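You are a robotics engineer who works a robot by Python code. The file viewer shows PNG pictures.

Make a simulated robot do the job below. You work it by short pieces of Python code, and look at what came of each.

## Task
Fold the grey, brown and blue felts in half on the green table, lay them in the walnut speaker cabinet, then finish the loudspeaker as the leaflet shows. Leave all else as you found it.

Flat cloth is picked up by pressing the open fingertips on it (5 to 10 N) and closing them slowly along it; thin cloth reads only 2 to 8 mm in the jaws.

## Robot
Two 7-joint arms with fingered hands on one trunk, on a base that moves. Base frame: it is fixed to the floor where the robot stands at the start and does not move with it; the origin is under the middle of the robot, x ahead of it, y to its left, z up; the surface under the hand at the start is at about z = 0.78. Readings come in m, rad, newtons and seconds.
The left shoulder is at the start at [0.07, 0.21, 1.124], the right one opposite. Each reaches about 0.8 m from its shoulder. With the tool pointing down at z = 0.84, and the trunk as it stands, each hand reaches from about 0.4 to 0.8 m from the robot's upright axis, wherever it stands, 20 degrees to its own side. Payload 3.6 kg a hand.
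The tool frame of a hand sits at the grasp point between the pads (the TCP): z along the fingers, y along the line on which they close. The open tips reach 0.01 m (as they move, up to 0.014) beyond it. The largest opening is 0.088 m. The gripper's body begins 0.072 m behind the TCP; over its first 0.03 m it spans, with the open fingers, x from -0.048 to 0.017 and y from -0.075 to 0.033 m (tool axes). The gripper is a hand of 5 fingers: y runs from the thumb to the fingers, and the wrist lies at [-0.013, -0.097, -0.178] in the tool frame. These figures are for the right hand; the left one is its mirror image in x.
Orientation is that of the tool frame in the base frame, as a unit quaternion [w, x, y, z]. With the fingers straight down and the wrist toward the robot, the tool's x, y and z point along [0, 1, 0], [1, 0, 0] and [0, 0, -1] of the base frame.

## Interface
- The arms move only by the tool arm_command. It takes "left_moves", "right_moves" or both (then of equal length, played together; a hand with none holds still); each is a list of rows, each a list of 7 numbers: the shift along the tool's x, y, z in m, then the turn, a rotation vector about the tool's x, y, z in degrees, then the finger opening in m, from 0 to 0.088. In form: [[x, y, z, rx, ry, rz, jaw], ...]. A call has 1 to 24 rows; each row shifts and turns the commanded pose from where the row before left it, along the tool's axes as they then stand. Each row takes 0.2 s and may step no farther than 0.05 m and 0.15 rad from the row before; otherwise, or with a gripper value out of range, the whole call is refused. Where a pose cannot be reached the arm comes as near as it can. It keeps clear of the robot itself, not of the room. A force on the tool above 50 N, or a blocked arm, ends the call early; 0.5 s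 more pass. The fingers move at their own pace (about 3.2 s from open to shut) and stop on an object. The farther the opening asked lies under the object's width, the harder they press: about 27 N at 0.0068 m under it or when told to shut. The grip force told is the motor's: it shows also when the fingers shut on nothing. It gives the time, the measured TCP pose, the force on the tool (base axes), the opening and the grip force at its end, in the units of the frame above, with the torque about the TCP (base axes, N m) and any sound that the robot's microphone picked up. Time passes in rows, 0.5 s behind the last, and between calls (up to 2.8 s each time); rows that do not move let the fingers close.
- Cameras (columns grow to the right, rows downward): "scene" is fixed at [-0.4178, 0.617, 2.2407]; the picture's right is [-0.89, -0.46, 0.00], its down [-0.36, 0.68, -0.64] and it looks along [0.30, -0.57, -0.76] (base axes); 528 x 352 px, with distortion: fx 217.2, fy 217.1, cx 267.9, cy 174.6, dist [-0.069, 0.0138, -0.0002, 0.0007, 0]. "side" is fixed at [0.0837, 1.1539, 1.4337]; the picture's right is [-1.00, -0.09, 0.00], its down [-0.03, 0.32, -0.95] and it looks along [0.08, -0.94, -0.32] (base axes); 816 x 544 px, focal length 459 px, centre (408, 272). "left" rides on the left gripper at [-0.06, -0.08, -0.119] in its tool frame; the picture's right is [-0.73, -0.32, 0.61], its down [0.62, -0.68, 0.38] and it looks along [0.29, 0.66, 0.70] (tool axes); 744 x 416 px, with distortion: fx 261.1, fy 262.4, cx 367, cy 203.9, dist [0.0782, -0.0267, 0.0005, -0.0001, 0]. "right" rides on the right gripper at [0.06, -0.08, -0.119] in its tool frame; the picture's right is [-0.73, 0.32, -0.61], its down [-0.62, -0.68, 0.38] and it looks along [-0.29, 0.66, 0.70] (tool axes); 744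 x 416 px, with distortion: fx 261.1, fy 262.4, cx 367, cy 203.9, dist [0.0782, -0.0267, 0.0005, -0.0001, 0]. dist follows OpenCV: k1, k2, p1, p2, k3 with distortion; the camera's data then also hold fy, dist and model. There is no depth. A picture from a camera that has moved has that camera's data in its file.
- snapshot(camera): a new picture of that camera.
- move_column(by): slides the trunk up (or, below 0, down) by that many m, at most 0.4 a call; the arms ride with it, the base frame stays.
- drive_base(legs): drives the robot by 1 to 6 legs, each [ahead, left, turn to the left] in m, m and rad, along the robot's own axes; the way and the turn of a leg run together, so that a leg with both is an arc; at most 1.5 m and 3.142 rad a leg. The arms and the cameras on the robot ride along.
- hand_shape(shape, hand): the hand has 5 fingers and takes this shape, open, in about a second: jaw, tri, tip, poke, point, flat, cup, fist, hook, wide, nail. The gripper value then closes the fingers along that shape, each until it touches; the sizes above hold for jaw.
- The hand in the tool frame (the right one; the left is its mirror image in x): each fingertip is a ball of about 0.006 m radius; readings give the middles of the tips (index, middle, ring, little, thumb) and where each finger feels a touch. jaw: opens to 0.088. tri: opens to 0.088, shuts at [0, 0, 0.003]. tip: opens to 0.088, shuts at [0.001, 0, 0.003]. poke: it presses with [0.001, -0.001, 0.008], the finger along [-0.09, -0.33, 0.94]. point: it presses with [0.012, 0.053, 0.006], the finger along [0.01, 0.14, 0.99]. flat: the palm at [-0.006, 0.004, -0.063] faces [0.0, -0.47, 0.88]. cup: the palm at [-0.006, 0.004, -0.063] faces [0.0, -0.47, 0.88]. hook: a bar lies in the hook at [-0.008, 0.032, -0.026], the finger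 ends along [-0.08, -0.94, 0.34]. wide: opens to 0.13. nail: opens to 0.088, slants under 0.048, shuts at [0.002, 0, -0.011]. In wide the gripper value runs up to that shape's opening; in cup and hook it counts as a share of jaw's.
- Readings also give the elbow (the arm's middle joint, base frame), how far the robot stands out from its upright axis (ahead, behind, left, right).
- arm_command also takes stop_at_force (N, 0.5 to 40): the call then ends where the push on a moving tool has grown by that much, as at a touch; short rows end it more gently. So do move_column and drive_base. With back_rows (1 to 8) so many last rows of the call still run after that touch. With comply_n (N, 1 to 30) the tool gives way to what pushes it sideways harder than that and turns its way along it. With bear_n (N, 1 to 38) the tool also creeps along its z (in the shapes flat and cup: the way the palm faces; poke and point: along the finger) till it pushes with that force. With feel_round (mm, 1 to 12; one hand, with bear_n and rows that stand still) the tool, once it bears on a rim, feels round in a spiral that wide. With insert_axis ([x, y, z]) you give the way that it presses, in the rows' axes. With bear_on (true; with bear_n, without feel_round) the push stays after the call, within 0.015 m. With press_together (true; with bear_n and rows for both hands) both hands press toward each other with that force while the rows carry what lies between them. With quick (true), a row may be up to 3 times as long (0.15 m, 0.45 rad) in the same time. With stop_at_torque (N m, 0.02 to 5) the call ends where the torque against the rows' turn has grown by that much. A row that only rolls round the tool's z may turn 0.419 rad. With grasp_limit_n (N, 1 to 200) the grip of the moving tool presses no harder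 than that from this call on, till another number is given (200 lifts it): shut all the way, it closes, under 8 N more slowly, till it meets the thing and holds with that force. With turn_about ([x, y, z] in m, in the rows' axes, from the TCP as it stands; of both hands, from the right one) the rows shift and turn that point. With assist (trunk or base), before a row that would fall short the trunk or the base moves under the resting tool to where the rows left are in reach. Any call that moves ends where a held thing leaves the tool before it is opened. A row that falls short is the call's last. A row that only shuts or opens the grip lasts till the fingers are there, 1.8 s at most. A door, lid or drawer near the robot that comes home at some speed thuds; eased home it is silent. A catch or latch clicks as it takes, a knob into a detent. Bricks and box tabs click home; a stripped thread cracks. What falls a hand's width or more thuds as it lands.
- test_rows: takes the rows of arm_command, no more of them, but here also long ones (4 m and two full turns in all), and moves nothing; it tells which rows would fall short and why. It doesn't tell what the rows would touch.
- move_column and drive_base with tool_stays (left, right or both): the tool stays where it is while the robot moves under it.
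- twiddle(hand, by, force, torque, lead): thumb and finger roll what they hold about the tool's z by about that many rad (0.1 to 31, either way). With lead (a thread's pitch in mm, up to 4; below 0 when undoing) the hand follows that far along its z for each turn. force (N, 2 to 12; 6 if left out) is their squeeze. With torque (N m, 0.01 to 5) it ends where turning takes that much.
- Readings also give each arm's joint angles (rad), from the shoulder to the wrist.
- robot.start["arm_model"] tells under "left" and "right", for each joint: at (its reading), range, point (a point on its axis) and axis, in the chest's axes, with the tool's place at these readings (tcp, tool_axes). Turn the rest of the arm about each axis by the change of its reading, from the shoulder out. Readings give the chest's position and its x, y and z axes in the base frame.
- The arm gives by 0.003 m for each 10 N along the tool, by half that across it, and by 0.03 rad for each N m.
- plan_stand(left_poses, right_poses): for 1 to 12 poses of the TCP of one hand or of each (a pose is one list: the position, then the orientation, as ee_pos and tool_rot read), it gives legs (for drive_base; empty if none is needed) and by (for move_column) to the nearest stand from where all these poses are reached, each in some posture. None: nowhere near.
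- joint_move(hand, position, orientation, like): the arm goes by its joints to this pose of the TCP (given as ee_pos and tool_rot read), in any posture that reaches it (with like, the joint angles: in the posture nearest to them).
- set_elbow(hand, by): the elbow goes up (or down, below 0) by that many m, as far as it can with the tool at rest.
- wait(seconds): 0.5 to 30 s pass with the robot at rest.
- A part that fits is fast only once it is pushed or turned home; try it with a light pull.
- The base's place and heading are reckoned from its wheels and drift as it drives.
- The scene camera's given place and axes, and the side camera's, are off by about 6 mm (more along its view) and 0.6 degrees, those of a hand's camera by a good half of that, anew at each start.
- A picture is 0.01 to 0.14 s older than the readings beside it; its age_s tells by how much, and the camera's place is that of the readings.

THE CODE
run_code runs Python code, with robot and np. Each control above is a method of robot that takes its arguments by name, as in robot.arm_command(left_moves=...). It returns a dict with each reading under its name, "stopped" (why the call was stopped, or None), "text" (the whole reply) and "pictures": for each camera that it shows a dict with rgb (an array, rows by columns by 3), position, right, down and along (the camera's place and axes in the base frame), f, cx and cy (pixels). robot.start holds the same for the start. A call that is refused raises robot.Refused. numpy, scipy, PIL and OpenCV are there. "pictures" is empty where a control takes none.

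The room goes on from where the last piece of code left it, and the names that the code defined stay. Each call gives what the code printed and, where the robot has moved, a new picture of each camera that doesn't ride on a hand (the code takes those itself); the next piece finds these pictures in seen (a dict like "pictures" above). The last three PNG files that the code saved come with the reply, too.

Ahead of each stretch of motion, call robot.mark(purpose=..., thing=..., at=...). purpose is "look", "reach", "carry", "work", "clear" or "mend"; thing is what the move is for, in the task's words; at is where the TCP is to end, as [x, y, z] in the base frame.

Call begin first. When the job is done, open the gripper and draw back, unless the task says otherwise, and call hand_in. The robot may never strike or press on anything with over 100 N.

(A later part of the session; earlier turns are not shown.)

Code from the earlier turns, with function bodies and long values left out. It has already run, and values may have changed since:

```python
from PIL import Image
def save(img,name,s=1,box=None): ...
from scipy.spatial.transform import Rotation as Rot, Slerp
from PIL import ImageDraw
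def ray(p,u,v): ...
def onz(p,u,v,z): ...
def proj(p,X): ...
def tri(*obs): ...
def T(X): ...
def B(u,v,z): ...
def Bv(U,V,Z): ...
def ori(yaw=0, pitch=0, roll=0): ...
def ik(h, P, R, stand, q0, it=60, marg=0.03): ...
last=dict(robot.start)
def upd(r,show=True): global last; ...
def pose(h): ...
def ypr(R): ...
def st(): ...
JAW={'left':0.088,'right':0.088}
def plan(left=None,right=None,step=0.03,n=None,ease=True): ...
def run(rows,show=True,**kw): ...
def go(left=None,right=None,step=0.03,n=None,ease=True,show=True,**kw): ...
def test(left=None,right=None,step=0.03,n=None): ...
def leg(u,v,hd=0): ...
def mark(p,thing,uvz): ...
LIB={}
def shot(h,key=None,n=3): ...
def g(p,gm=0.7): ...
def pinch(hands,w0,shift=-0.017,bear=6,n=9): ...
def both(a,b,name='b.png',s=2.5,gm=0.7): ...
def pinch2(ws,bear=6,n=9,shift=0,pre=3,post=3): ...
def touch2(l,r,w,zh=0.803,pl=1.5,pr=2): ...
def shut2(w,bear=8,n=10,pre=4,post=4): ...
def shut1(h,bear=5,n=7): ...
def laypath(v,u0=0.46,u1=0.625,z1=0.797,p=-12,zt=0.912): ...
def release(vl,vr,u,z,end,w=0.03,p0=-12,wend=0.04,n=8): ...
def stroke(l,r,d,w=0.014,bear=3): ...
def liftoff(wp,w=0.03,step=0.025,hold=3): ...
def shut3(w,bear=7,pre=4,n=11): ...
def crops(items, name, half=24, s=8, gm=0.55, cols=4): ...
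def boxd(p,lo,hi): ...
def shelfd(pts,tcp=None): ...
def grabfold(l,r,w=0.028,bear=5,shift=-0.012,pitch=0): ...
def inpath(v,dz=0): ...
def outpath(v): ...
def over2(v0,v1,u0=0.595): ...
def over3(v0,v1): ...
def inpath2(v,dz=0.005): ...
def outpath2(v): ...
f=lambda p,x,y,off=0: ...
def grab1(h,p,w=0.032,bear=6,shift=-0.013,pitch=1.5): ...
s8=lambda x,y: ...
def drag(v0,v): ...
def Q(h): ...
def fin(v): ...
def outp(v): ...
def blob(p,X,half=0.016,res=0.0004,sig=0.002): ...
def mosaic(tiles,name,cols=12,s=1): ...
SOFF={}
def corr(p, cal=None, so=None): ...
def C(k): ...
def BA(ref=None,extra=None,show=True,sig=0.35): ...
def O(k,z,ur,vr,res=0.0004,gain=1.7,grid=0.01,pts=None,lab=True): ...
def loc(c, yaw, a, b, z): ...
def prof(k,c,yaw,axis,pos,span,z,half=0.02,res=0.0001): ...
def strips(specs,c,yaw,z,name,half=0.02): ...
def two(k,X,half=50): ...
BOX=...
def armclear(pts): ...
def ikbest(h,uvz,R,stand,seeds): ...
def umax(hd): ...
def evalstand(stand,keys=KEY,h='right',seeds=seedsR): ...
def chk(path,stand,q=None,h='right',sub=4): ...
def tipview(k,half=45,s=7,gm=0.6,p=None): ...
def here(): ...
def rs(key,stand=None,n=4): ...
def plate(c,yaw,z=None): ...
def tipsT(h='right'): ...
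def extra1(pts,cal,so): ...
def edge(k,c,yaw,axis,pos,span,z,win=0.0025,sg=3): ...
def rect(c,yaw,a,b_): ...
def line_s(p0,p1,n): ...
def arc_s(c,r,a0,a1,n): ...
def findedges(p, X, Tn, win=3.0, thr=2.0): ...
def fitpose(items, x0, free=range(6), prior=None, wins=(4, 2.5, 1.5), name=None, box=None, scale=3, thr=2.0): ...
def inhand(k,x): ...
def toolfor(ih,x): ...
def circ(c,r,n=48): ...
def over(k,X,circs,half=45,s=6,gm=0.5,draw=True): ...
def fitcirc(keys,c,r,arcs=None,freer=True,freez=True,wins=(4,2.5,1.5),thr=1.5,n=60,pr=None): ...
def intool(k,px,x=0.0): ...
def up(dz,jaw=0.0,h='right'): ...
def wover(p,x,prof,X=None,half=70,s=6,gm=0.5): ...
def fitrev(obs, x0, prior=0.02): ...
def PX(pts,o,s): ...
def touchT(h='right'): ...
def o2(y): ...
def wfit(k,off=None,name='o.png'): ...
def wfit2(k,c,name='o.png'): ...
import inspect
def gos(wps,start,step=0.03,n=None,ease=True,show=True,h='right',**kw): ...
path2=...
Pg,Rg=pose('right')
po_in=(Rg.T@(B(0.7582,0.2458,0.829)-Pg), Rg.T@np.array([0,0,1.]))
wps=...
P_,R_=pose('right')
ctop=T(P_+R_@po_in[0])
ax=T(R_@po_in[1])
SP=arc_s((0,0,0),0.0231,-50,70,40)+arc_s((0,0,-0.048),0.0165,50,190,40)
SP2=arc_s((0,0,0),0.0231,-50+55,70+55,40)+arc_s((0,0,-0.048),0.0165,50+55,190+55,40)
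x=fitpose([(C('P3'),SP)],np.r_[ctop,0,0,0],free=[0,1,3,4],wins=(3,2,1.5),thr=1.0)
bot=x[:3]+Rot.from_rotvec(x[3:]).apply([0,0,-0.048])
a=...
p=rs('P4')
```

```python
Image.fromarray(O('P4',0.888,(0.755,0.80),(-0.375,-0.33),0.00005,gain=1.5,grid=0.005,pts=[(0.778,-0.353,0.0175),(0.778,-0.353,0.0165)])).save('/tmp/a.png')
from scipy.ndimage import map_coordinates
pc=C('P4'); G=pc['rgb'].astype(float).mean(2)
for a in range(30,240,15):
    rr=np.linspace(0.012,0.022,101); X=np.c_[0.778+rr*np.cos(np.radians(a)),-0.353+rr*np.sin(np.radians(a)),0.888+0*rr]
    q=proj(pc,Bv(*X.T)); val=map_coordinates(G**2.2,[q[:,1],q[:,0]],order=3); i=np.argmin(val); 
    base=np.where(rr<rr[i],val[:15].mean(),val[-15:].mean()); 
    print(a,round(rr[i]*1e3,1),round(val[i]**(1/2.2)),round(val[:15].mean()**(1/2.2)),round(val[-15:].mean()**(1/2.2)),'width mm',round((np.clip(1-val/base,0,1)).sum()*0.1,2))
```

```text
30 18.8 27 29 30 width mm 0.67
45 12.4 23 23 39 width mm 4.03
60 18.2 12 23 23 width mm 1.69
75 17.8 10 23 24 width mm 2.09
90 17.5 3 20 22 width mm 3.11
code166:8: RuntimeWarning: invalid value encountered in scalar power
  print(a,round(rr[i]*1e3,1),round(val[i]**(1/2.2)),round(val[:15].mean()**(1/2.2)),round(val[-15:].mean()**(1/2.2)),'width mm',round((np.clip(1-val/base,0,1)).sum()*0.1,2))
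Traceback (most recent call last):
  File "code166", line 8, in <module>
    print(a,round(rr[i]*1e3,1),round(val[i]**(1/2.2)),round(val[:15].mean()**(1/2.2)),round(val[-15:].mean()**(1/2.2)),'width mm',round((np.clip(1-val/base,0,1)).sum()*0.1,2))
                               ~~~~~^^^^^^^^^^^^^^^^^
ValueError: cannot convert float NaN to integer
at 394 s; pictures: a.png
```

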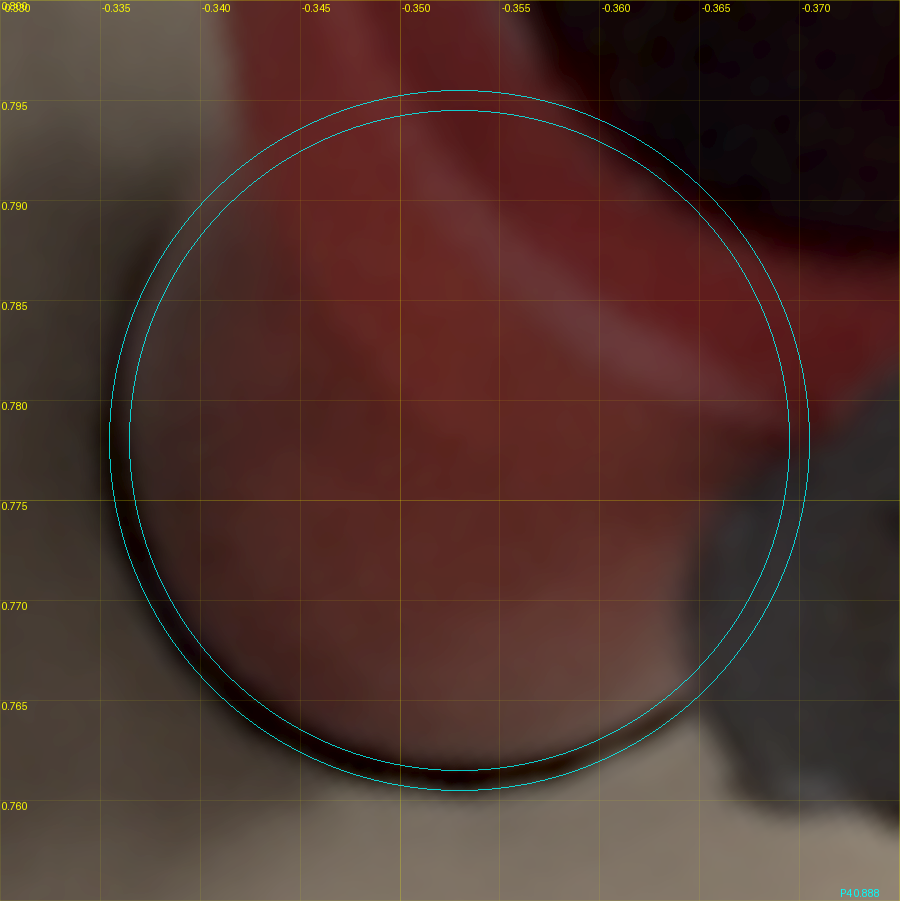

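```python
P_,R_=pose('right'); d=R_.T@(B(-0.0007,0.0005,0.0002))
rows=[[*map(float,d),0,0,0,0.03]]+[up(-0.002,0.03)]*2+[up(-0.005,0.03)]*7+[up(-0.003,0.03)]
r=upd(robot.arm_command(right_moves=rows,stop_at_force=6))
print(touchT())
p=rs('P5'); Image.fromarray(over('P5',(0.7778,-0.353,0.895),[((0.778,-0.353,0.888),0.0231),((0.778,-0.353,0.897),0.0231)],half=75,s=6,gm=0.5)).save('/tmp/a.png')
```

```text
t 396.8 stopped stopped in row 11 (right hand): the force on the tool changed by as much as was asked; the commanded pose now lies on the row's line, as far along as the tool got base [0.0877 0.0825 1.0472] 49.79
  left [0.2308 0.4794 0.9225] [49.2  0.   0.3] F [-0.7 -0.4 -0.5] w 0.0474 gf 0.2 elb [-0.09  0.54  1.18]
  right [ 0.7776 -0.3526  0.8987] [ 0.3 -0.1  0.2] F [-0.1  0.5  2.2] w 0.0382 gf 12.6 elb [ 0.4  -0.29  1.06]
  | right_touch: [[0.0068, 0.0212, 0.0025], [-0.0072, 0.0219, 0.0034], -, -, [-0.0002, -0.0226, 0.0028]]
  | right joints allow a turn about the tool's z of: [1.92, -0.698]
  | stopped in row 11 (right hand): the force on the tool changed by as much as was asked; the commanded pose now lies on the row's line, as far along as the tool got
[[0.7987, -0.3457, 0.8962], [0.7995, -0.3597, 0.8952], None, None, [0.755, -0.3529, 0.8959]]
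at 397 s; pictures: scene, side, a.png
```

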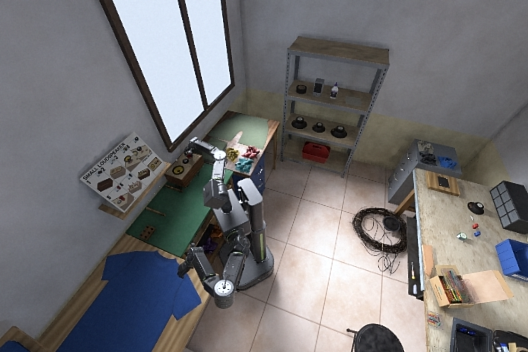

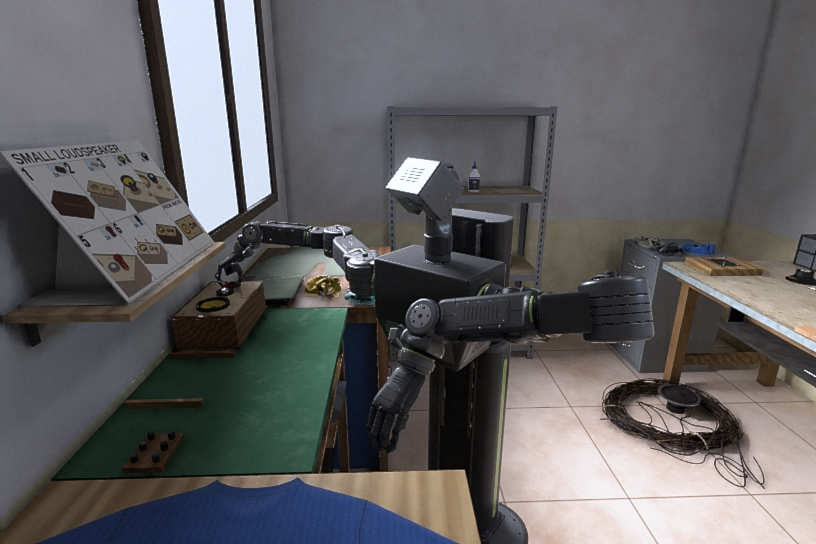

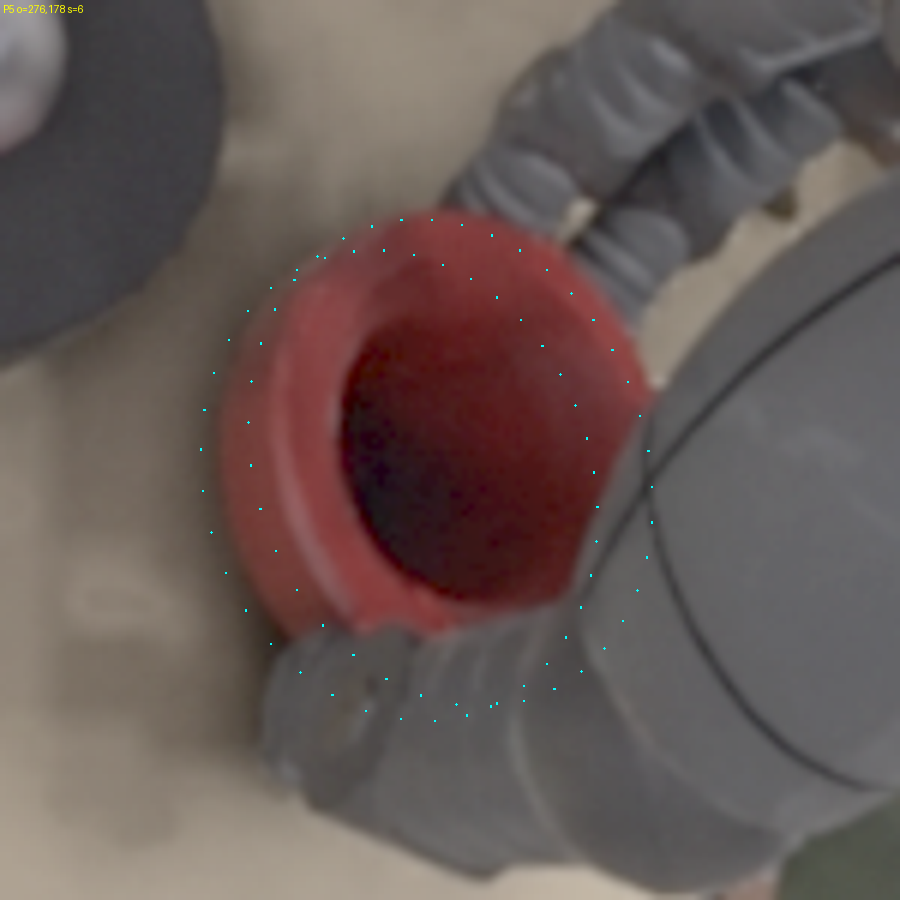

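```python
r=upd(robot.arm_command(right_moves=[up(0.001,0.052),up(0.0,0.052)])); JAW['right']=0.052
p=rs('P6'); Image.fromarray(over('P6',(0.7778,-0.353,0.895),[((0.778,-0.353,0.888),0.0231),((0.778,-0.353,0.897),0.0231)],half=75,s=6,gm=0.5)).save('/tmp/a.png')
SP3=arc_s((0,0,0),0.0231,-50,70,40)+arc_s((0,0,-0.009),0.0231,70,170,40)
x=fitpose([(C('P6'),SP3)],np.r_[0.778,-0.353,0.898,0,0,0],free=[0,1,2],prior=[0.0007,0.0007,0.004,0.05,0.05,1],wins=(4,2,1.5),thr=1.0)
```

```text
t 398.5 stopped None base [0.0877 0.0825 1.0473] 49.79
  left [0.2308 0.4795 0.9226] [49.2 -0.   0.1] F [-0.6 -0.3 -0.3] w 0.0474 gf 0.1 elb [-0.1   0.54  1.18]
  right [ 0.7774 -0.3522  0.8997] [ 0.3 -0.1  0.2] F [-0.5  0.1  1. ] w 0.0515 gf 0.1 elb [ 0.4  -0.29  1.06]
  | right joints allow a turn about the tool's z of: [1.92, -0.698]
pose [ 0.7789 -0.3532  0.8962] [0. 0. 0.] sd mm [0.16 0.07 0.23] [0. 0. 0.] n 77 med px 0.17
at 399 s; pictures: scene, side, a.png
```

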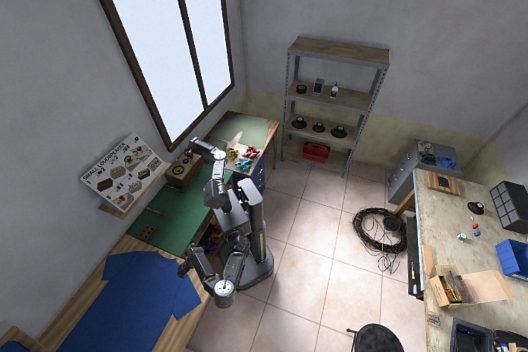

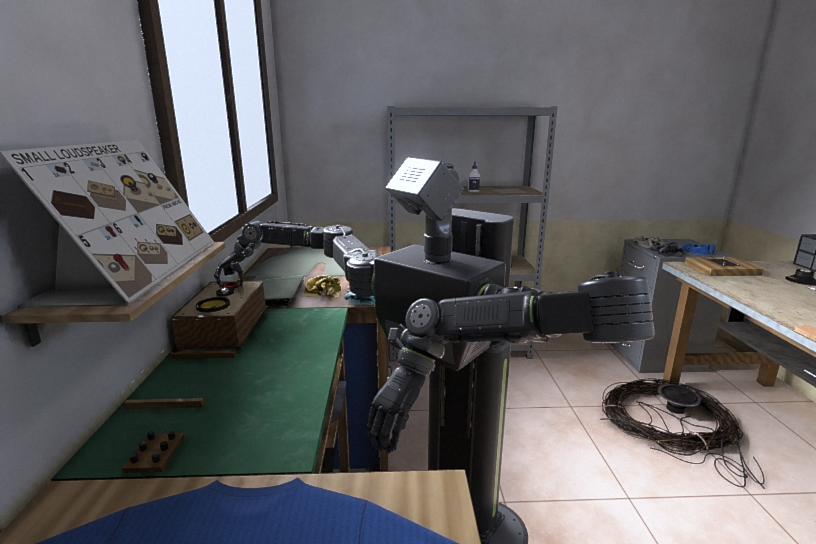

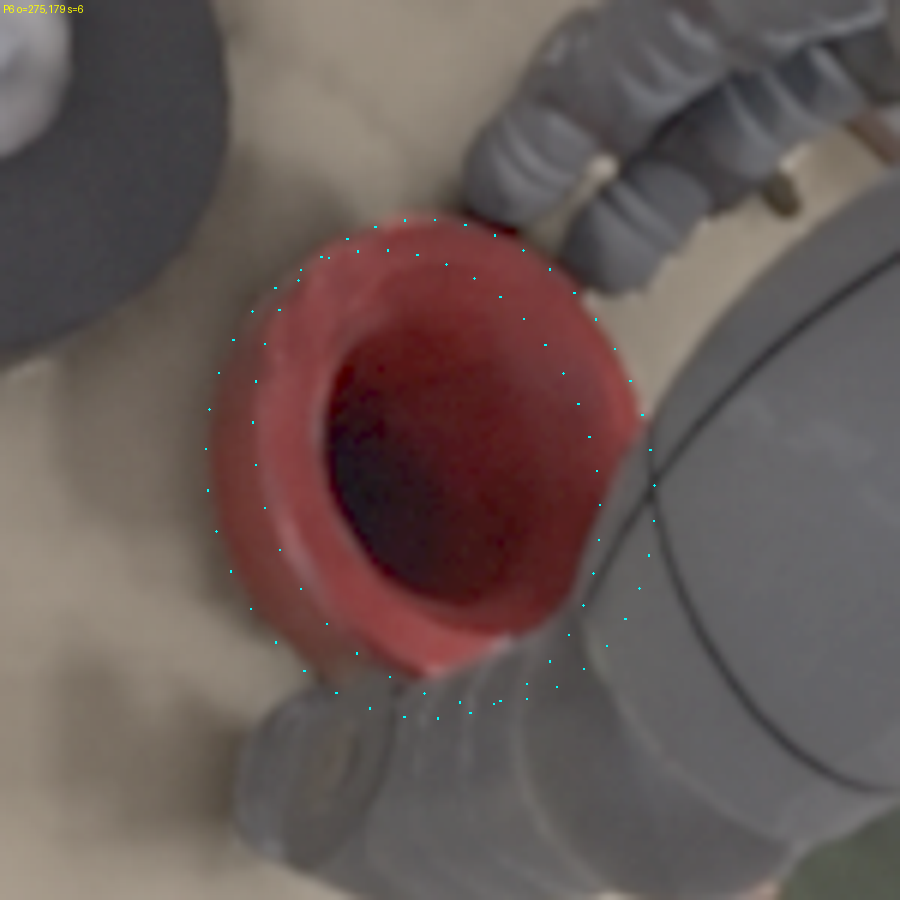

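```python
mark('work','red port',(0.778,-0.353,0.906))
r=go(right=[((0.7776,-0.3526,0.911),ori(0,0,0),0.052),((0.7778,-0.353,0.912),ori(0,0,0),0.028)],n=3,ease=False,show=False)
if last['right_gripper_width']>0.031: r=upd(robot.arm_command(right_moves=[[0,0,0,0,0,0,0.028]]),False)
print(last['right_gripper_width'],tipsT().round(4))
r=upd(robot.arm_command(right_moves=[[0,0,0.0025,0,0,0,0.028]]*2+[[0,0,0,0,0,0,0.028]]*4,bear_n=20,grasp_limit_n=4)); JAW['right']=0.028
print(touchT())
p=rs('P7'); save(g(p,0.6),'/tmp/a.png',2)
```

```text
0.0288 [[ 0.7973 -0.3462  0.9088]
 [ 0.7977 -0.36    0.9087]
 [ 0.7726 -0.3741  0.9598]
 [ 0.7707 -0.384   0.9644]
 [ 0.7567 -0.3528  0.9099]]
t 402.3 stopped None base [0.0877 0.0825 1.0474] 49.79
  left [0.2282 0.4812 0.9221] [49.2  0.1 -0.1] F [-0.1 -0.5 -0.2] w 0.0474 gf 0.1 elb [-0.09  0.54  1.18]
  right [ 0.7759 -0.3516  0.9084] [-0.3  0.6 -0.1] F [-0.5  0.1 20.9] w 0.0283 gf 2.0 elb [ 0.4  -0.29  1.06]
  | left_mean force: [-0.14, -0.51, -0.3]
  | right_mean force: [-0.08, -0.13, 21.36]
  | right_touch: [[0.0068, 0.0216, 0.01], -, -, -, [-0.0021, -0.0213, 0.0091]]
  | right joints allow a turn about the tool's z of: [1.92, -0.698]
[[0.7976, -0.3449, 0.8986], None, None, None, [0.7547, -0.3536, 0.8991]]
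at 402 s; pictures: scene, side, a.png
```

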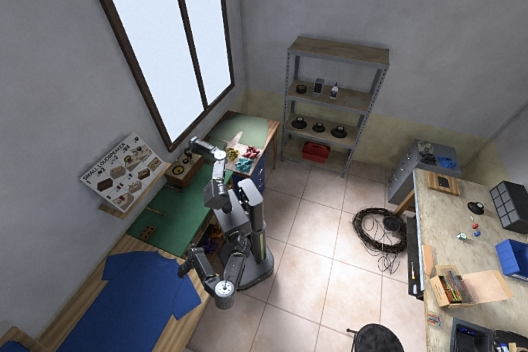

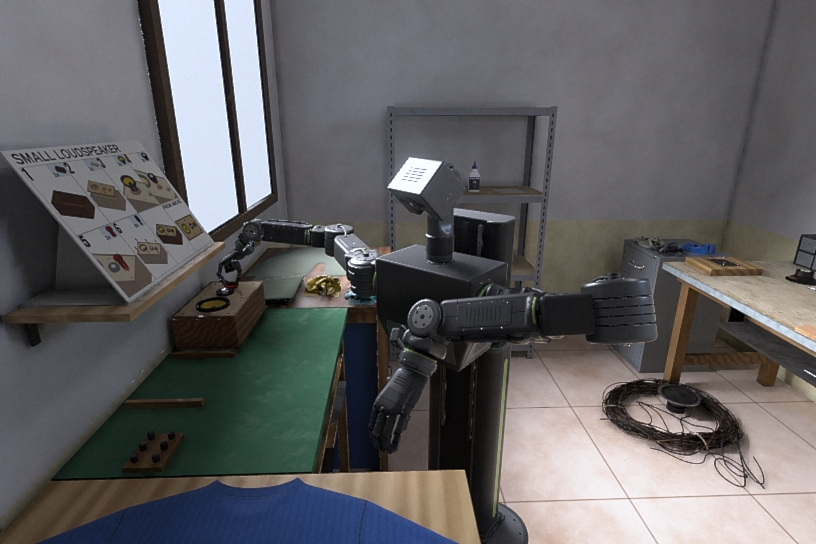

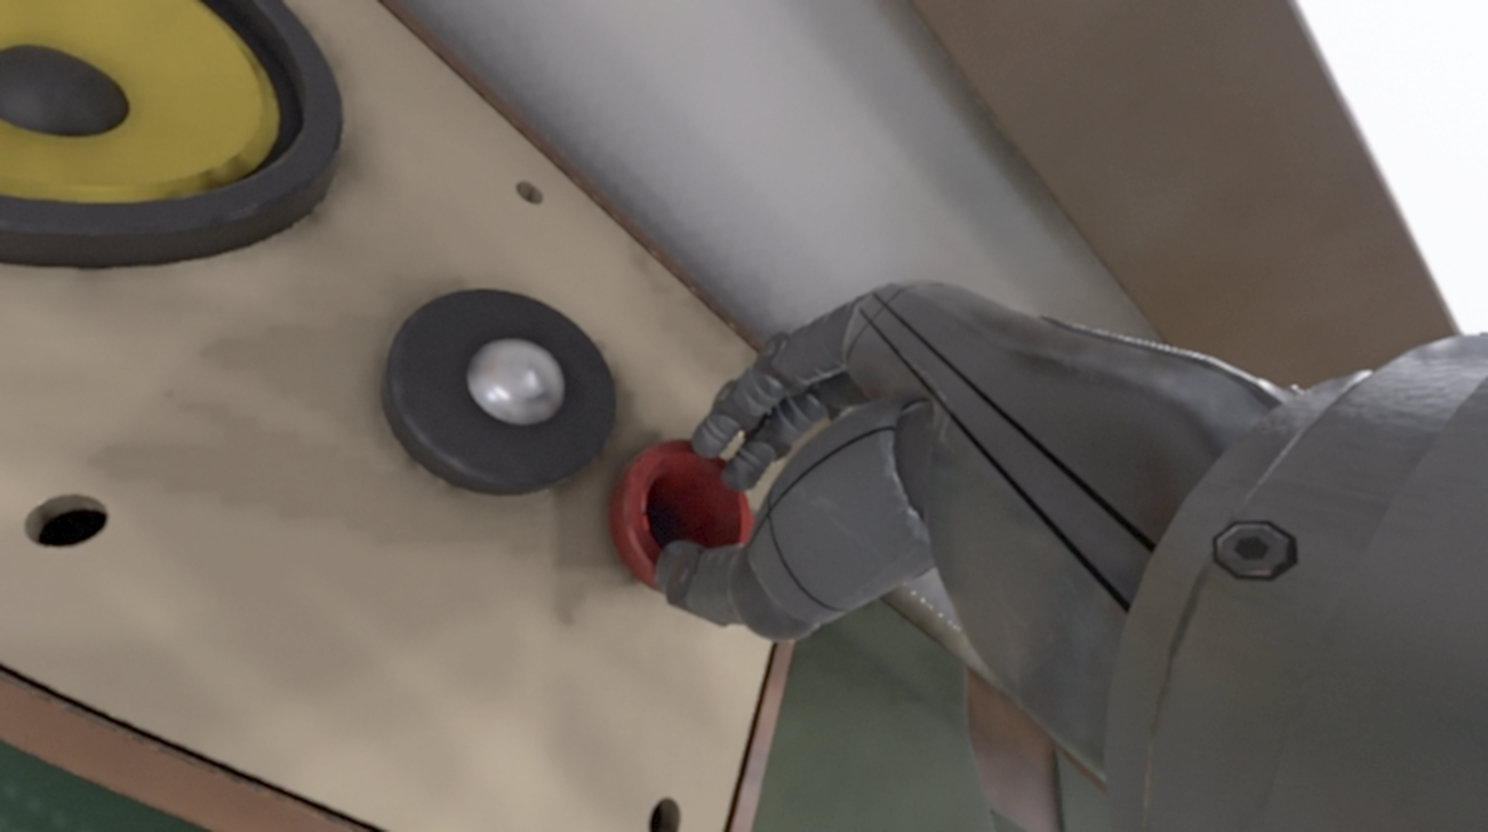

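```python
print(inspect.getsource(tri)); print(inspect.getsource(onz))
print(BOX)
def rayT(k,px):
    p=C(k) if isinstance(k,str) else k
    a=T(p['position']); b=T(onz(p,px,a[2]-0.1)) if False else None
    return p
import types
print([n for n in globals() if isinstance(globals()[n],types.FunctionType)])
```

```text
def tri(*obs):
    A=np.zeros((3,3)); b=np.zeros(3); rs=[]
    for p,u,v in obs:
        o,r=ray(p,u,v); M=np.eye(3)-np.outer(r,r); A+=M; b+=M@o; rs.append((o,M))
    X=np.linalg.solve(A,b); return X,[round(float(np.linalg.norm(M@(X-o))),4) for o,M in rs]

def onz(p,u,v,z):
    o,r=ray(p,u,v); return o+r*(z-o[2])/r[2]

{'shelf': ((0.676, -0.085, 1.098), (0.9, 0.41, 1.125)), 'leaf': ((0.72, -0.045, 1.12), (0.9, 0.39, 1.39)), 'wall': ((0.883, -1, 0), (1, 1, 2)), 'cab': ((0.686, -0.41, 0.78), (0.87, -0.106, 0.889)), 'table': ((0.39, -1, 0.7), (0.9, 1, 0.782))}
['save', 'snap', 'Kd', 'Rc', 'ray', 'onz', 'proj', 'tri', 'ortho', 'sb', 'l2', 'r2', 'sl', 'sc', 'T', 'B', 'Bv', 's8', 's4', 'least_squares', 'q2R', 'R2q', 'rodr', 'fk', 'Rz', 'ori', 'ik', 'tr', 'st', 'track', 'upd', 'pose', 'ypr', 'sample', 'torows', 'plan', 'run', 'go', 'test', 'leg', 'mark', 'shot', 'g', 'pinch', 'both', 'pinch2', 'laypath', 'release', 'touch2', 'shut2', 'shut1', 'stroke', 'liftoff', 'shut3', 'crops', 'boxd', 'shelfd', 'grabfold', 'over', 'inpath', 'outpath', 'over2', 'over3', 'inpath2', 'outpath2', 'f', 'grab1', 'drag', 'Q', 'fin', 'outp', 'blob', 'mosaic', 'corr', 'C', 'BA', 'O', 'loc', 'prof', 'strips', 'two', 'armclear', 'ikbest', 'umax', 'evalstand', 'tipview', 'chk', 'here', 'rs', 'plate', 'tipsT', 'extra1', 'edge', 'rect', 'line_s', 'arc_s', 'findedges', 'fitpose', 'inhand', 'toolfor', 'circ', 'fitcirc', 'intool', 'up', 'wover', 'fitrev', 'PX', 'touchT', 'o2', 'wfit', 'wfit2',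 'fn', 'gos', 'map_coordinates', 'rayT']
at 402 s; pictures: none, as the robot has not moved
```

```python
def uz(k,px):
    o,r=ray(C(k),*px); o=T(o); r=T(r); return o,r
# edges parallel to v: intersect in (u,z)
def cross(obs):
    A=[];b=[]
    for k,px in obs:
        o,r=uz(k,px); n=np.array([r[2],-r[0]]); n/=np.linalg.norm(n); A.append(n); b.append(n@o[[0,2]])
        print(k,o.round(3),'z at u=.885',round(o[2]+r[2]*(0.885-o[0])/r[0],4),'at .865',round(o[2]+r[2]*(0.865-o[0])/r[0],4))
    return np.linalg.lstsq(np.array(A),np.array(b),rcond=None)[0]
print('lower edge',cross([('T4',(505,130)),('P3',(400,73)),('P7',(520,85))]))
print('upper edge',cross([('T4',(650,140)),('P3',(560,98)),('P7',(690,85))]))
PINS={}
for u in (0.6947,0.737):
    for v in (0.313,0.347,0.3815):
        PINS[(u,v)]=fitcirc(['T1','P1','P2'],(u,v,0.805),0.0066,arcs=[(10,170),(-30,130),(-30,130)],freez=True,freer=False,wins=(2.5,1.5,1.2),n=30)
tl=[]
for k in ['P1','P2']:
    tl.append(O(k,0.805,(0.67,0.76),(0.29,0.40),0.00012,pts=[(x[0],x[1],0.0066) for x in PINS.values()]))
mosaic(tl,'/tmp/a.png',2)
```

```text
T4 [ 0.692 -0.236  1.031] z at u=.885 0.9945 at .865 0.9983
P3 [ 0.702 -0.299  1.065] z at u=.885 0.9876 at .865 0.996
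P7 [ 0.699 -0.296  1.025] z at u=.885 0.9972 at .865 1.0002
lower edge [0.8516 1.0016]
T4 [ 0.692 -0.236  1.031] z at u=.885 1.0526 at .865 1.0504
P3 [ 0.702 -0.299  1.065] z at u=.885 1.0459 at .865 1.048
P7 [ 0.699 -0.296  1.025] z at u=.885 1.0529 at .865 1.0499
upper edge [0.8561 1.049 ]
circle [0.6953 0.312  0.8061 0.0066] n 93 med 0.09
circle [0.6951 0.3464 0.8058 0.0066] n 92 med 0.11
circle [0.6948 0.3801 0.8062 0.0066] n 92 med 0.1
circle [0.7373 0.3122 0.8063 0.0066] n 93 med 0.1
circle [0.7371 0.3464 0.8061 0.0066] n 93 med 0.1
circle [0.737  0.3809 0.8057 0.0066] n 93 med 0.1
at 402 s; pictures: a.png
```

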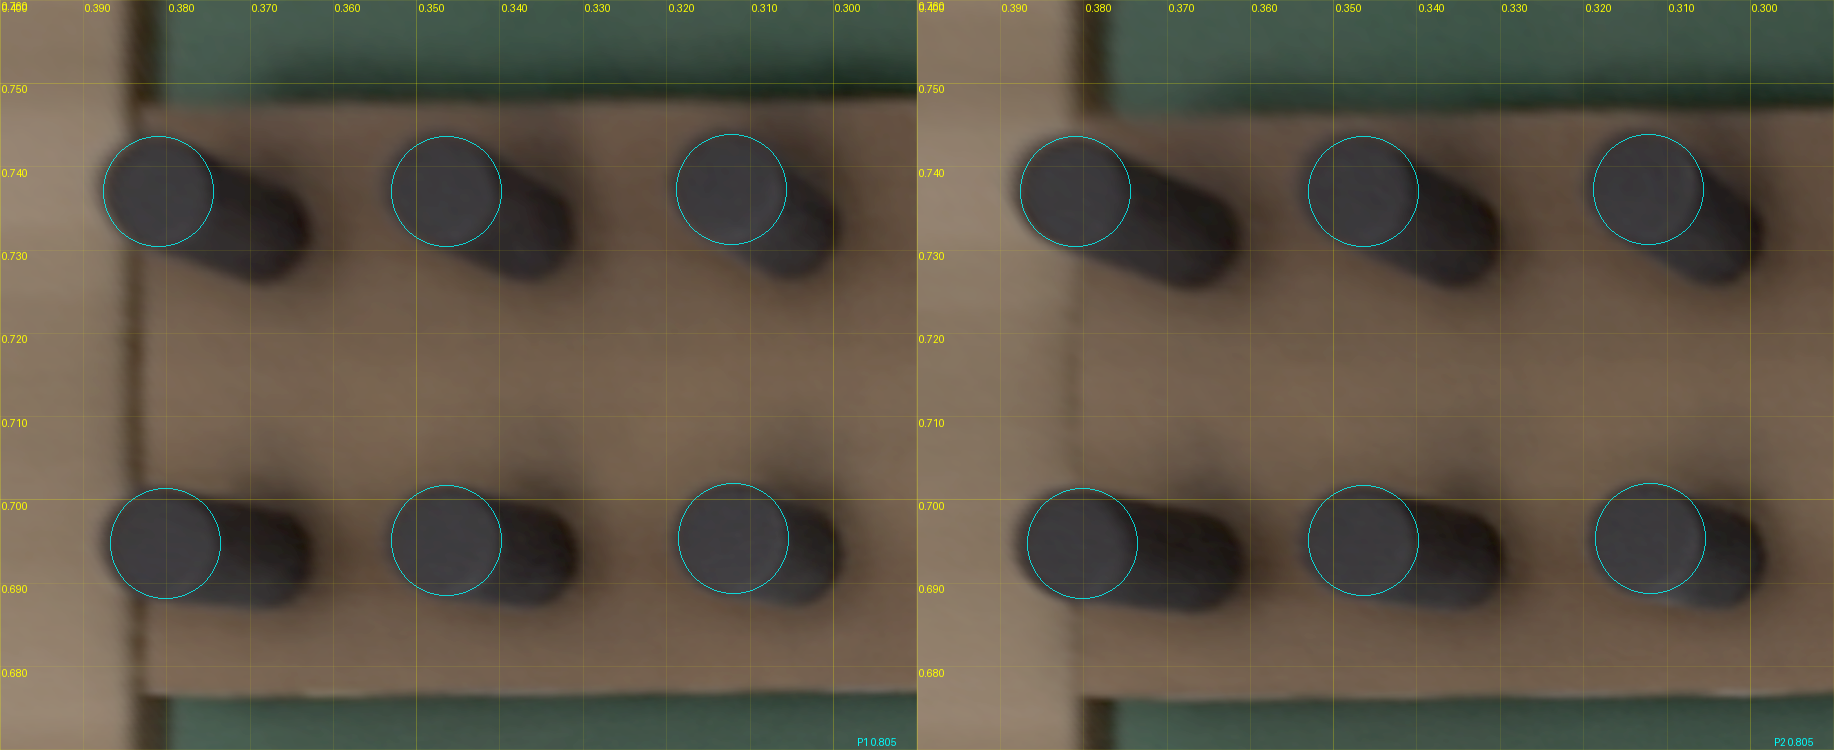

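```python
s=shot('side','S9',8); print(SOFF)
save(g(s,0.5),'/tmp/a.png',10,(180,195,290,305))
p=C('P7'); Pt,Rt=LIB['P7']['tool']
o_t=Rt.T@(corr(LIB['P7'])['position']-Pt)
for px in [(352,208),(365,190),(385,170),(410,157),(432,146),(455,141),(480,147),(520,158),(560,168),(600,179),(640,194)]:
    o,r=ray(corr(LIB['P7']),*px); o=Rt.T@(o-Pt); r=Rt.T@r
    print(px,[ (o+r*(x-o[0])/r[0]).round(3).tolist() for x in (0.01,-0.01,-0.035)])
```

```text
{'s0': array([0.0012, 0.0022, 0.0051]), 's1': array([-0.0004,  0.0029,  0.0046]), 's2': array([-0.0002, -0.0008,  0.0003]), 's3': array([ 0.0014, -0.0032, -0.0034]), 's4': array([ 0.0023, -0.0057, -0.0056]), 's5': array([ 0.0022, -0.0083, -0.0097])}
(352, 208) [[0.01, 0.031, 0.009], [-0.01, 0.079, 0.065], [-0.035, 0.139, 0.136]]
(365, 190) [[0.01, 0.045, 0.002], [-0.01, 0.099, 0.056], [-0.035, 0.167, 0.122]]
(385, 170) [[0.01, 0.055, -0.014], [-0.01, 0.113, 0.032], [-0.035, 0.186, 0.089]]
(410, 157) [[0.01, 0.047, -0.039], [-0.01, 0.102, -0.004], [-0.035, 0.171, 0.04]]
(432, 146) [[0.01, 0.042, -0.056], [-0.01, 0.094, -0.028], [-0.035, 0.16, 0.006]]
(455, 141) [[0.01, 0.031, -0.071], [-0.01, 0.079, -0.05], [-0.035, 0.138, -0.024]]
(480, 147) [[0.01, 0.013, -0.084], [-0.01, 0.053, -0.069], [-0.035, 0.103, -0.05]]
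(520, 158) [[0.01, -0.005, -0.096], [-0.01, 0.027, -0.087], [-0.035, 0.066, -0.075]]
(560, 168) [[0.01, -0.016, -0.105], [-0.01, 0.01, -0.099], [-0.035, 0.044, -0.092]]
(600, 179) [[0.01, -0.024, -0.11], [-0.01, -0.001, -0.107], [-0.035, 0.028, -0.103]]
(640, 194) [[0.01, -0.031, -0.114], [-0.01, -0.011, -0.113], [-0.035, 0.014, -0.111]]
at 402 s; pictures: a.png
```

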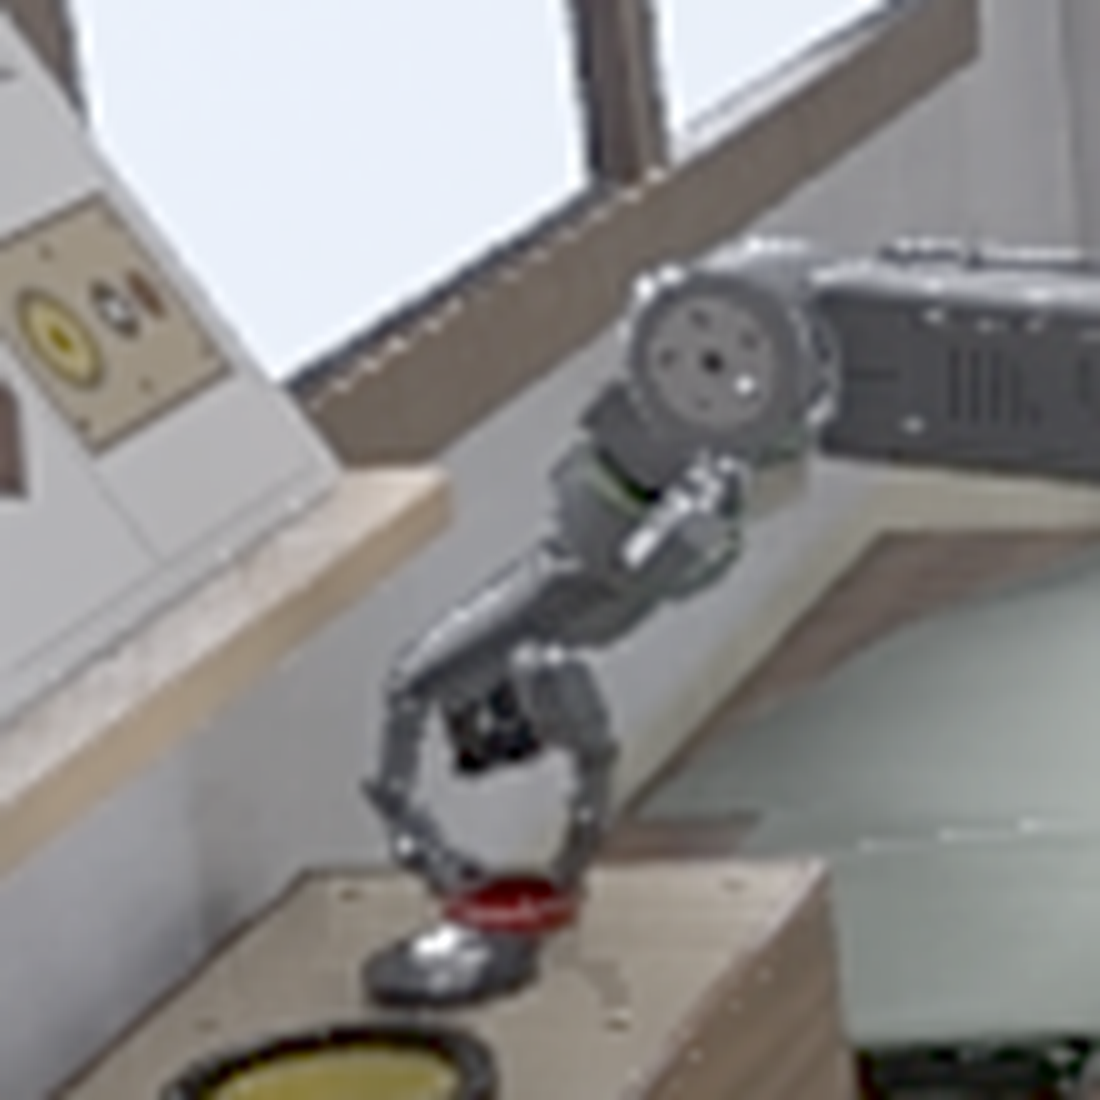

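```python
print([ (np.round(j['range'],2).tolist()) for j in robot.start['arm_model']['right']['joints']] if 'joints' in robot.start['arm_model']['right'] else robot.start['arm_model']['right'].keys())
q0=Q('right')
for name,X in [('pinA',(0.737,0.3805,0.805)),('pinF',(0.695,0.312,0.805))]:
    for y_ in (45,60,75):
        for p_ in (0,13):
            q,e,pts=ik('right',B(*X),ori(y_,p_),here(),np.array([1.26,1.28,-1.32,1.63,1.3,-0.91,0.31])); print(name,y_,p_,round(e*1e3,1),q.round(2),pts[3].round(2),np.round(armclear(pts)[0],3))
for X in [(0.712,-0.127),(0.712,-0.255),(0.712,-0.383),(0.8437,-0.127),(0.8437,-0.255),(0.8437,-0.383)]:
    for y_ in (15,0,-15):
        for p_ in (0,13):
            q,e,pts=ik('right',B(*X,0.905),ori(y_,p_),here(),q0); print(X,y_,p_,round(e*1e3,1),q.round(2),pts[3].round(2),armclear(pts)[1],np.round(armclear(pts)[0],3))
print([(k,LIB[k]['tips'][0].round(3).tolist()) for k in LIB if LIB[k].get('cam')=='right' and 'tips' in LIB[k] and LIB[k]['tips'][0][1]<0.016])
```

```text
dict_keys(['at', 'range', 'point', 'axis', 'slides', 'tcp', 'tool_axes'])
pinA 45 0 0.2 [ 1.3   0.87 -1.36  1.39  1.   -1.02  0.71] [0.59 0.02 1.  ] 0.114
pinA 45 13 0.0 [ 1.21  0.96 -1.35  1.57  0.69 -0.87  0.96] [ 0.59 -0.01  0.98] 0.139
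pinA 60 0 0.1 [ 1.29  0.88 -1.34  1.33  1.21 -0.92  0.32] [0.59 0.02 1.  ] 0.112
pinA 60 13 0.0 [ 1.21  1.   -1.35  1.5   1.   -0.67  0.52] [ 0.59 -0.02  0.99] 0.132
pinA 75 0 0.1 [ 1.29  0.87 -1.32  1.23  1.47 -0.91 -0.13] [0.59 0.02 0.99] 0.11
pinA 75 13 0.1 [ 1.21  0.99 -1.32  1.37  1.48 -0.61 -0.12] [ 0.59 -0.02  0.99] 0.128
pinF 45 0 0.2 [ 1.25  1.12 -1.37  1.78  0.94 -1.06  0.87] [ 0.59 -0.05  1.  ] 0.122
pinF 45 13 0.1 [ 1.14  1.2  -1.36  1.92  0.6  -0.92  1.11] [ 0.58 -0.08  1.  ] 0.137
pinF 60 0 0.2 [ 1.24  1.15 -1.36  1.72  1.14 -0.92  0.5 ] [ 0.59 -0.06  1.01] 0.115
pinF 60 13 0.0 [ 1.14  1.25 -1.35  1.85  0.86 -0.67  0.71] [ 0.58 -0.09  1.  ] 0.134
pinF 75 0 0.0 [ 1.24  1.14 -1.34  1.63  1.4  -0.86  0.05] [ 0.59 -0.06  1.  ] 0.111
pinF 75 13 0.1 [ 1.15  1.25 -1.34  1.73  1.35 -0.55  0.08] [ 0.58 -0.1   1.  ] 0.127
(0.712, -0.127) 15 0 0.0 [ 1.35  2.31 -1.4   2.01  1.47 -0.91  0.4 ] [ 0.36 -0.3   1.09] shelf 0.095
(0.712, -0.127) 15 13 0.1 [ 1.46  2.43 -1.52  2.13  1.26 -0.7   0.49] [ 0.32 -0.31  1.07] shelf 0.12
(0.712, -0.127) 0 0 0.1 [ 1.26  2.3  -1.35  2.08  1.29 -0.97  0.82] [ 0.37 -0.29  1.11] shelf 0.083
(0.712, -0.127) 0 13 0.0 [ 1.39  2.39 -1.49  2.22  0.94 -0.86  1.  ] [ 0.34 -0.3   1.09] shelf 0.11
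(0.712, -0.127) -15 0 0.1 [ 1.19  2.27 -1.3   2.11  1.16 -1.12  1.18] [ 0.38 -0.29  1.12] shelf 0.069
(0.712, -0.127) -15 13 0.0 [ 1.34  2.31 -1.45  2.27  0.8  -1.12  1.36] [ 0.36 -0.3   1.09] shelf 0.1
(0.712, -0.255) 15 0 0.1 [ 1.5   2.41 -1.47  1.68  1.71 -0.99 -0.14] [ 0.33 -0.31  1.06] cab 0.153
(0.712, -0.255) 15 13 0.2 [ 1.63  2.53 -1.54  1.78  1.68 -0.79 -0.19] [ 0.29 -0.31  1.03] cab 0.145
(0.712, -0.255) 0 0 0.2 [ 1.38  2.43 -1.46  1.78  1.53 -0.9   0.29] [ 0.32 -0.3   1.09] cab 0.155
(0.712, -0.255) 0 13 0.2 [ 1.84  2.54 -1.53  1.92  1.22 -0.98  0.26] [ 0.3  -0.3   0.99] cab 0.148
(0.712, -0.255) -15 0 0.0 [ 1.27  2.43 -1.44  1.86  1.36 -0.91  0.72] [ 0.33 -0.3   1.12] cab 0.155
(0.712, -0.255) -15 13 0.1 [ 1.37  2.52 -1.54  2.01  1.   -0.78  0.95] [ 0.3  -0.31  1.09] cab 0.148
(0.712, -0.383) 15 0 0.0 [ 1.59  2.32 -1.44  1.14  1.86 -1.16 -0.63] [ 0.36 -0.3   1.05] cab 0.153
(0.712, -0.383) 15 13 0.1 [ 1.74  2.43 -1.46  1.24  1.91 -1.03 -0.72] [ 0.32 -0.31  1.01] cab 0.145
(0.712, -0.383) 0 0 0.0 [ 1.52  2.38 -1.47  1.3   1.74 -1.02 -0.25] [ 0.34 -0.31  1.06] cab 0.155
(0.712, -0.383) 0 13 0.0 [ 1.64  2.51 -1.52  1.44  1.71 -0.81 -0.28] [ 0.3  -0.31  1.03] cab 0.148
(0.712, -0.383) -15 0 0.0 [ 1.41  2.41 -1.5   1.42  1.59 -0.92  0.17] [ 0.33 -0.3   1.08] cab 0.155
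(0.712, -0.383) -15 13 0.1 [ 1.47  2.54 -1.57  1.59  1.42 -0.66  0.3 ] [ 0.29 -0.31  1.07] cab 0.148
(0.8437, -0.127) 15 0 0.0 [ 1.36  1.91 -1.34  1.42  1.54 -0.97  0.16] [ 0.47 -0.25  1.07] shelf 0.081
(0.8437, -0.127) 15 13 0.0 [ 1.44  2.03 -1.49  1.59  1.42 -0.68  0.27] [ 0.44 -0.27  1.06] shelf 0.098
(0.8437, -0.127) 0 0 0.0 [ 1.24  1.91 -1.27  1.5   1.35 -1.    0.57] [ 0.47 -0.25  1.08] shelf 0.057
(0.8437, -0.127) 0 13 0.0 [ 1.32  2.02 -1.42  1.69  1.07 -0.78  0.82] [ 0.45 -0.27  1.08] shelf 0.069
(0.8437, -0.127) -15 0 0.0 [ 1.16  1.88 -1.21  1.53  1.19 -1.12  0.92] [ 0.48 -0.24  1.08] shelf 0.033
(0.8437, -0.127) -15 13 0.1 [ 1.25  1.96 -1.36  1.73  0.88 -1.01  1.18] [ 0.46 -0.26  1.08] shelf 0.046
(0.8437, -0.255) 15 0 0.0 [ 1.5   1.94 -1.42  1.04  1.75 -1.04 -0.33] [ 0.46 -0.26  1.06] wall 0.098
(0.8437, -0.255) 15 13 0.0 [ 1.66  2.08 -1.56  1.23  1.76 -0.8  -0.34] [ 0.43 -0.28  1.04] wall 0.125
(0.8437, -0.255) 0 0 0.0 [ 1.37  1.98 -1.39  1.18  1.59 -0.96  0.09] [ 0.45 -0.26  1.07] wall 0.103
(0.8437, -0.255) 0 13 0.1 [ 1.45  2.12 -1.52  1.39  1.46 -0.67  0.24] [ 0.42 -0.28  1.07] wall 0.131
(0.8437, -0.255) -15 0 0.0 [ 1.25  1.99 -1.34  1.26  1.41 -0.97  0.52] [ 0.45 -0.26  1.09] wall 0.104
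(0.8437, -0.255) -15 13 0.0 [ 1.3   2.1  -1.47  1.49  1.13 -0.74  0.81] [ 0.42 -0.28  1.09] wall 0.132
(0.8437, -0.383) 15 0 17.2 [ 1.42  1.69 -1.06  0.19  1.74 -1.2  -0.97] [ 0.52 -0.21  1.06] wall 0.113
(0.8437, -0.383) 15 13 2.7 [ 1.7   1.75 -1.32  0.19  1.94 -1.14 -1.11] [ 0.51 -0.22  1.05] wall 0.127
(0.8437, -0.383) 0 0 2.2 [ 1.31  1.68 -1.    0.19  1.66 -1.13 -0.69] [ 0.52 -0.2   1.07] wall 0.105
(0.8437, -0.383) 0 13 0.1 [ 1.69  2.   -1.52  0.78  1.79 -0.84 -0.49] [ 0.45 -0.27  1.04] wall 0.132
(0.8437, -0.383) -15 0 0.1 [ 1.4   1.85 -1.36  0.62  1.64 -0.99 -0.12] [ 0.49 -0.24  1.06] wall 0.104
(0.8437, -0.383) -15 13 0.0 [ 1.49  2.07 -1.54  1.    1.54 -0.69  0.11] [ 0.43 -0.28  1.06] wall 0.132
[('R4', [0.005, 0.006, 0.004]), ('R5', [0.006, 0.003, 0.004]), ('Rk', [0.006, 0.008, 0.006]), ('Rq', [0.005, 0.003, 0.004]), ('Rr', [0.005, 0.003, 0.004]), ('Rs', [0.005, 0.003, 0.004]), ('RT', [0.005, 0.011, 0.004]), ('RU', [0.002, 0.01, 0.001]), ('RV', [0.001, 0.011, 0.003]), ('RX', [0.006, 0.007, 0.0])]
at 402 s; pictures: none, as the robot has not moved
```

```python
print(np.round(robot.start['arm_model']['right']['range'],2).tolist())
tl=[]
for k in ['R4','RT','RX','P7']:
    p=corr(LIB[k]); Pt,Rt=LIB[k]['tool']
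    I=Image.fromarray(g(p,0.5)).crop((330,120,500,290)).resize((850,850),Image.BICUBIC); D=ImageDraw.Draw(I,'RGBA')
    for y in np.arange(-0.02,0.061,0.01):
        q=(proj(p,Pt+np.array([[0.007,y,z] for z in np.linspace(-0.1,0.01,20)])@Rt.T)-[330,120]+.5)*5; D.line([tuple(a) for a in q],fill=(255,255,0,110)); D.text(tuple(q[-1]),f'y{y:.2f}',fill='yellow')
    for z in np.arange(-0.1,0.011,0.01):
        q=(proj(p,Pt+np.array([[0.007,y,z] for y in np.linspace(-0.02,0.06,20)])@Rt.T)-[330,120]+.5)*5; D.line([tuple(a) for a in q],fill=(0,255,255,90)); D.text(tuple(q[-1]),f'{z:.2f}',fill='cyan')
    D.text((3,3),k+str(LIB[k]['tips'][0]),fill='white'); tl.append(np.array(I))
mosaic([tl[1],tl[3]],'/tmp/a.png',2); mosaic([tl[0],tl[2]],'/tmp/b.png',2)
Image.fromarray(O('P1',0.781,(0.84,0.92),(0.12,0.40),0.0002)).save('/tmp/c.png')
```

```text
[[-1.15, 2.97], [-0.4, 2.57], [-2.57, 2.57], [0.03, 2.51], [-2.86, 2.86], [-1.41, 1.41], [-3.0, 3.0]]
at 402 s; pictures: a.png, b.png, c.png
```

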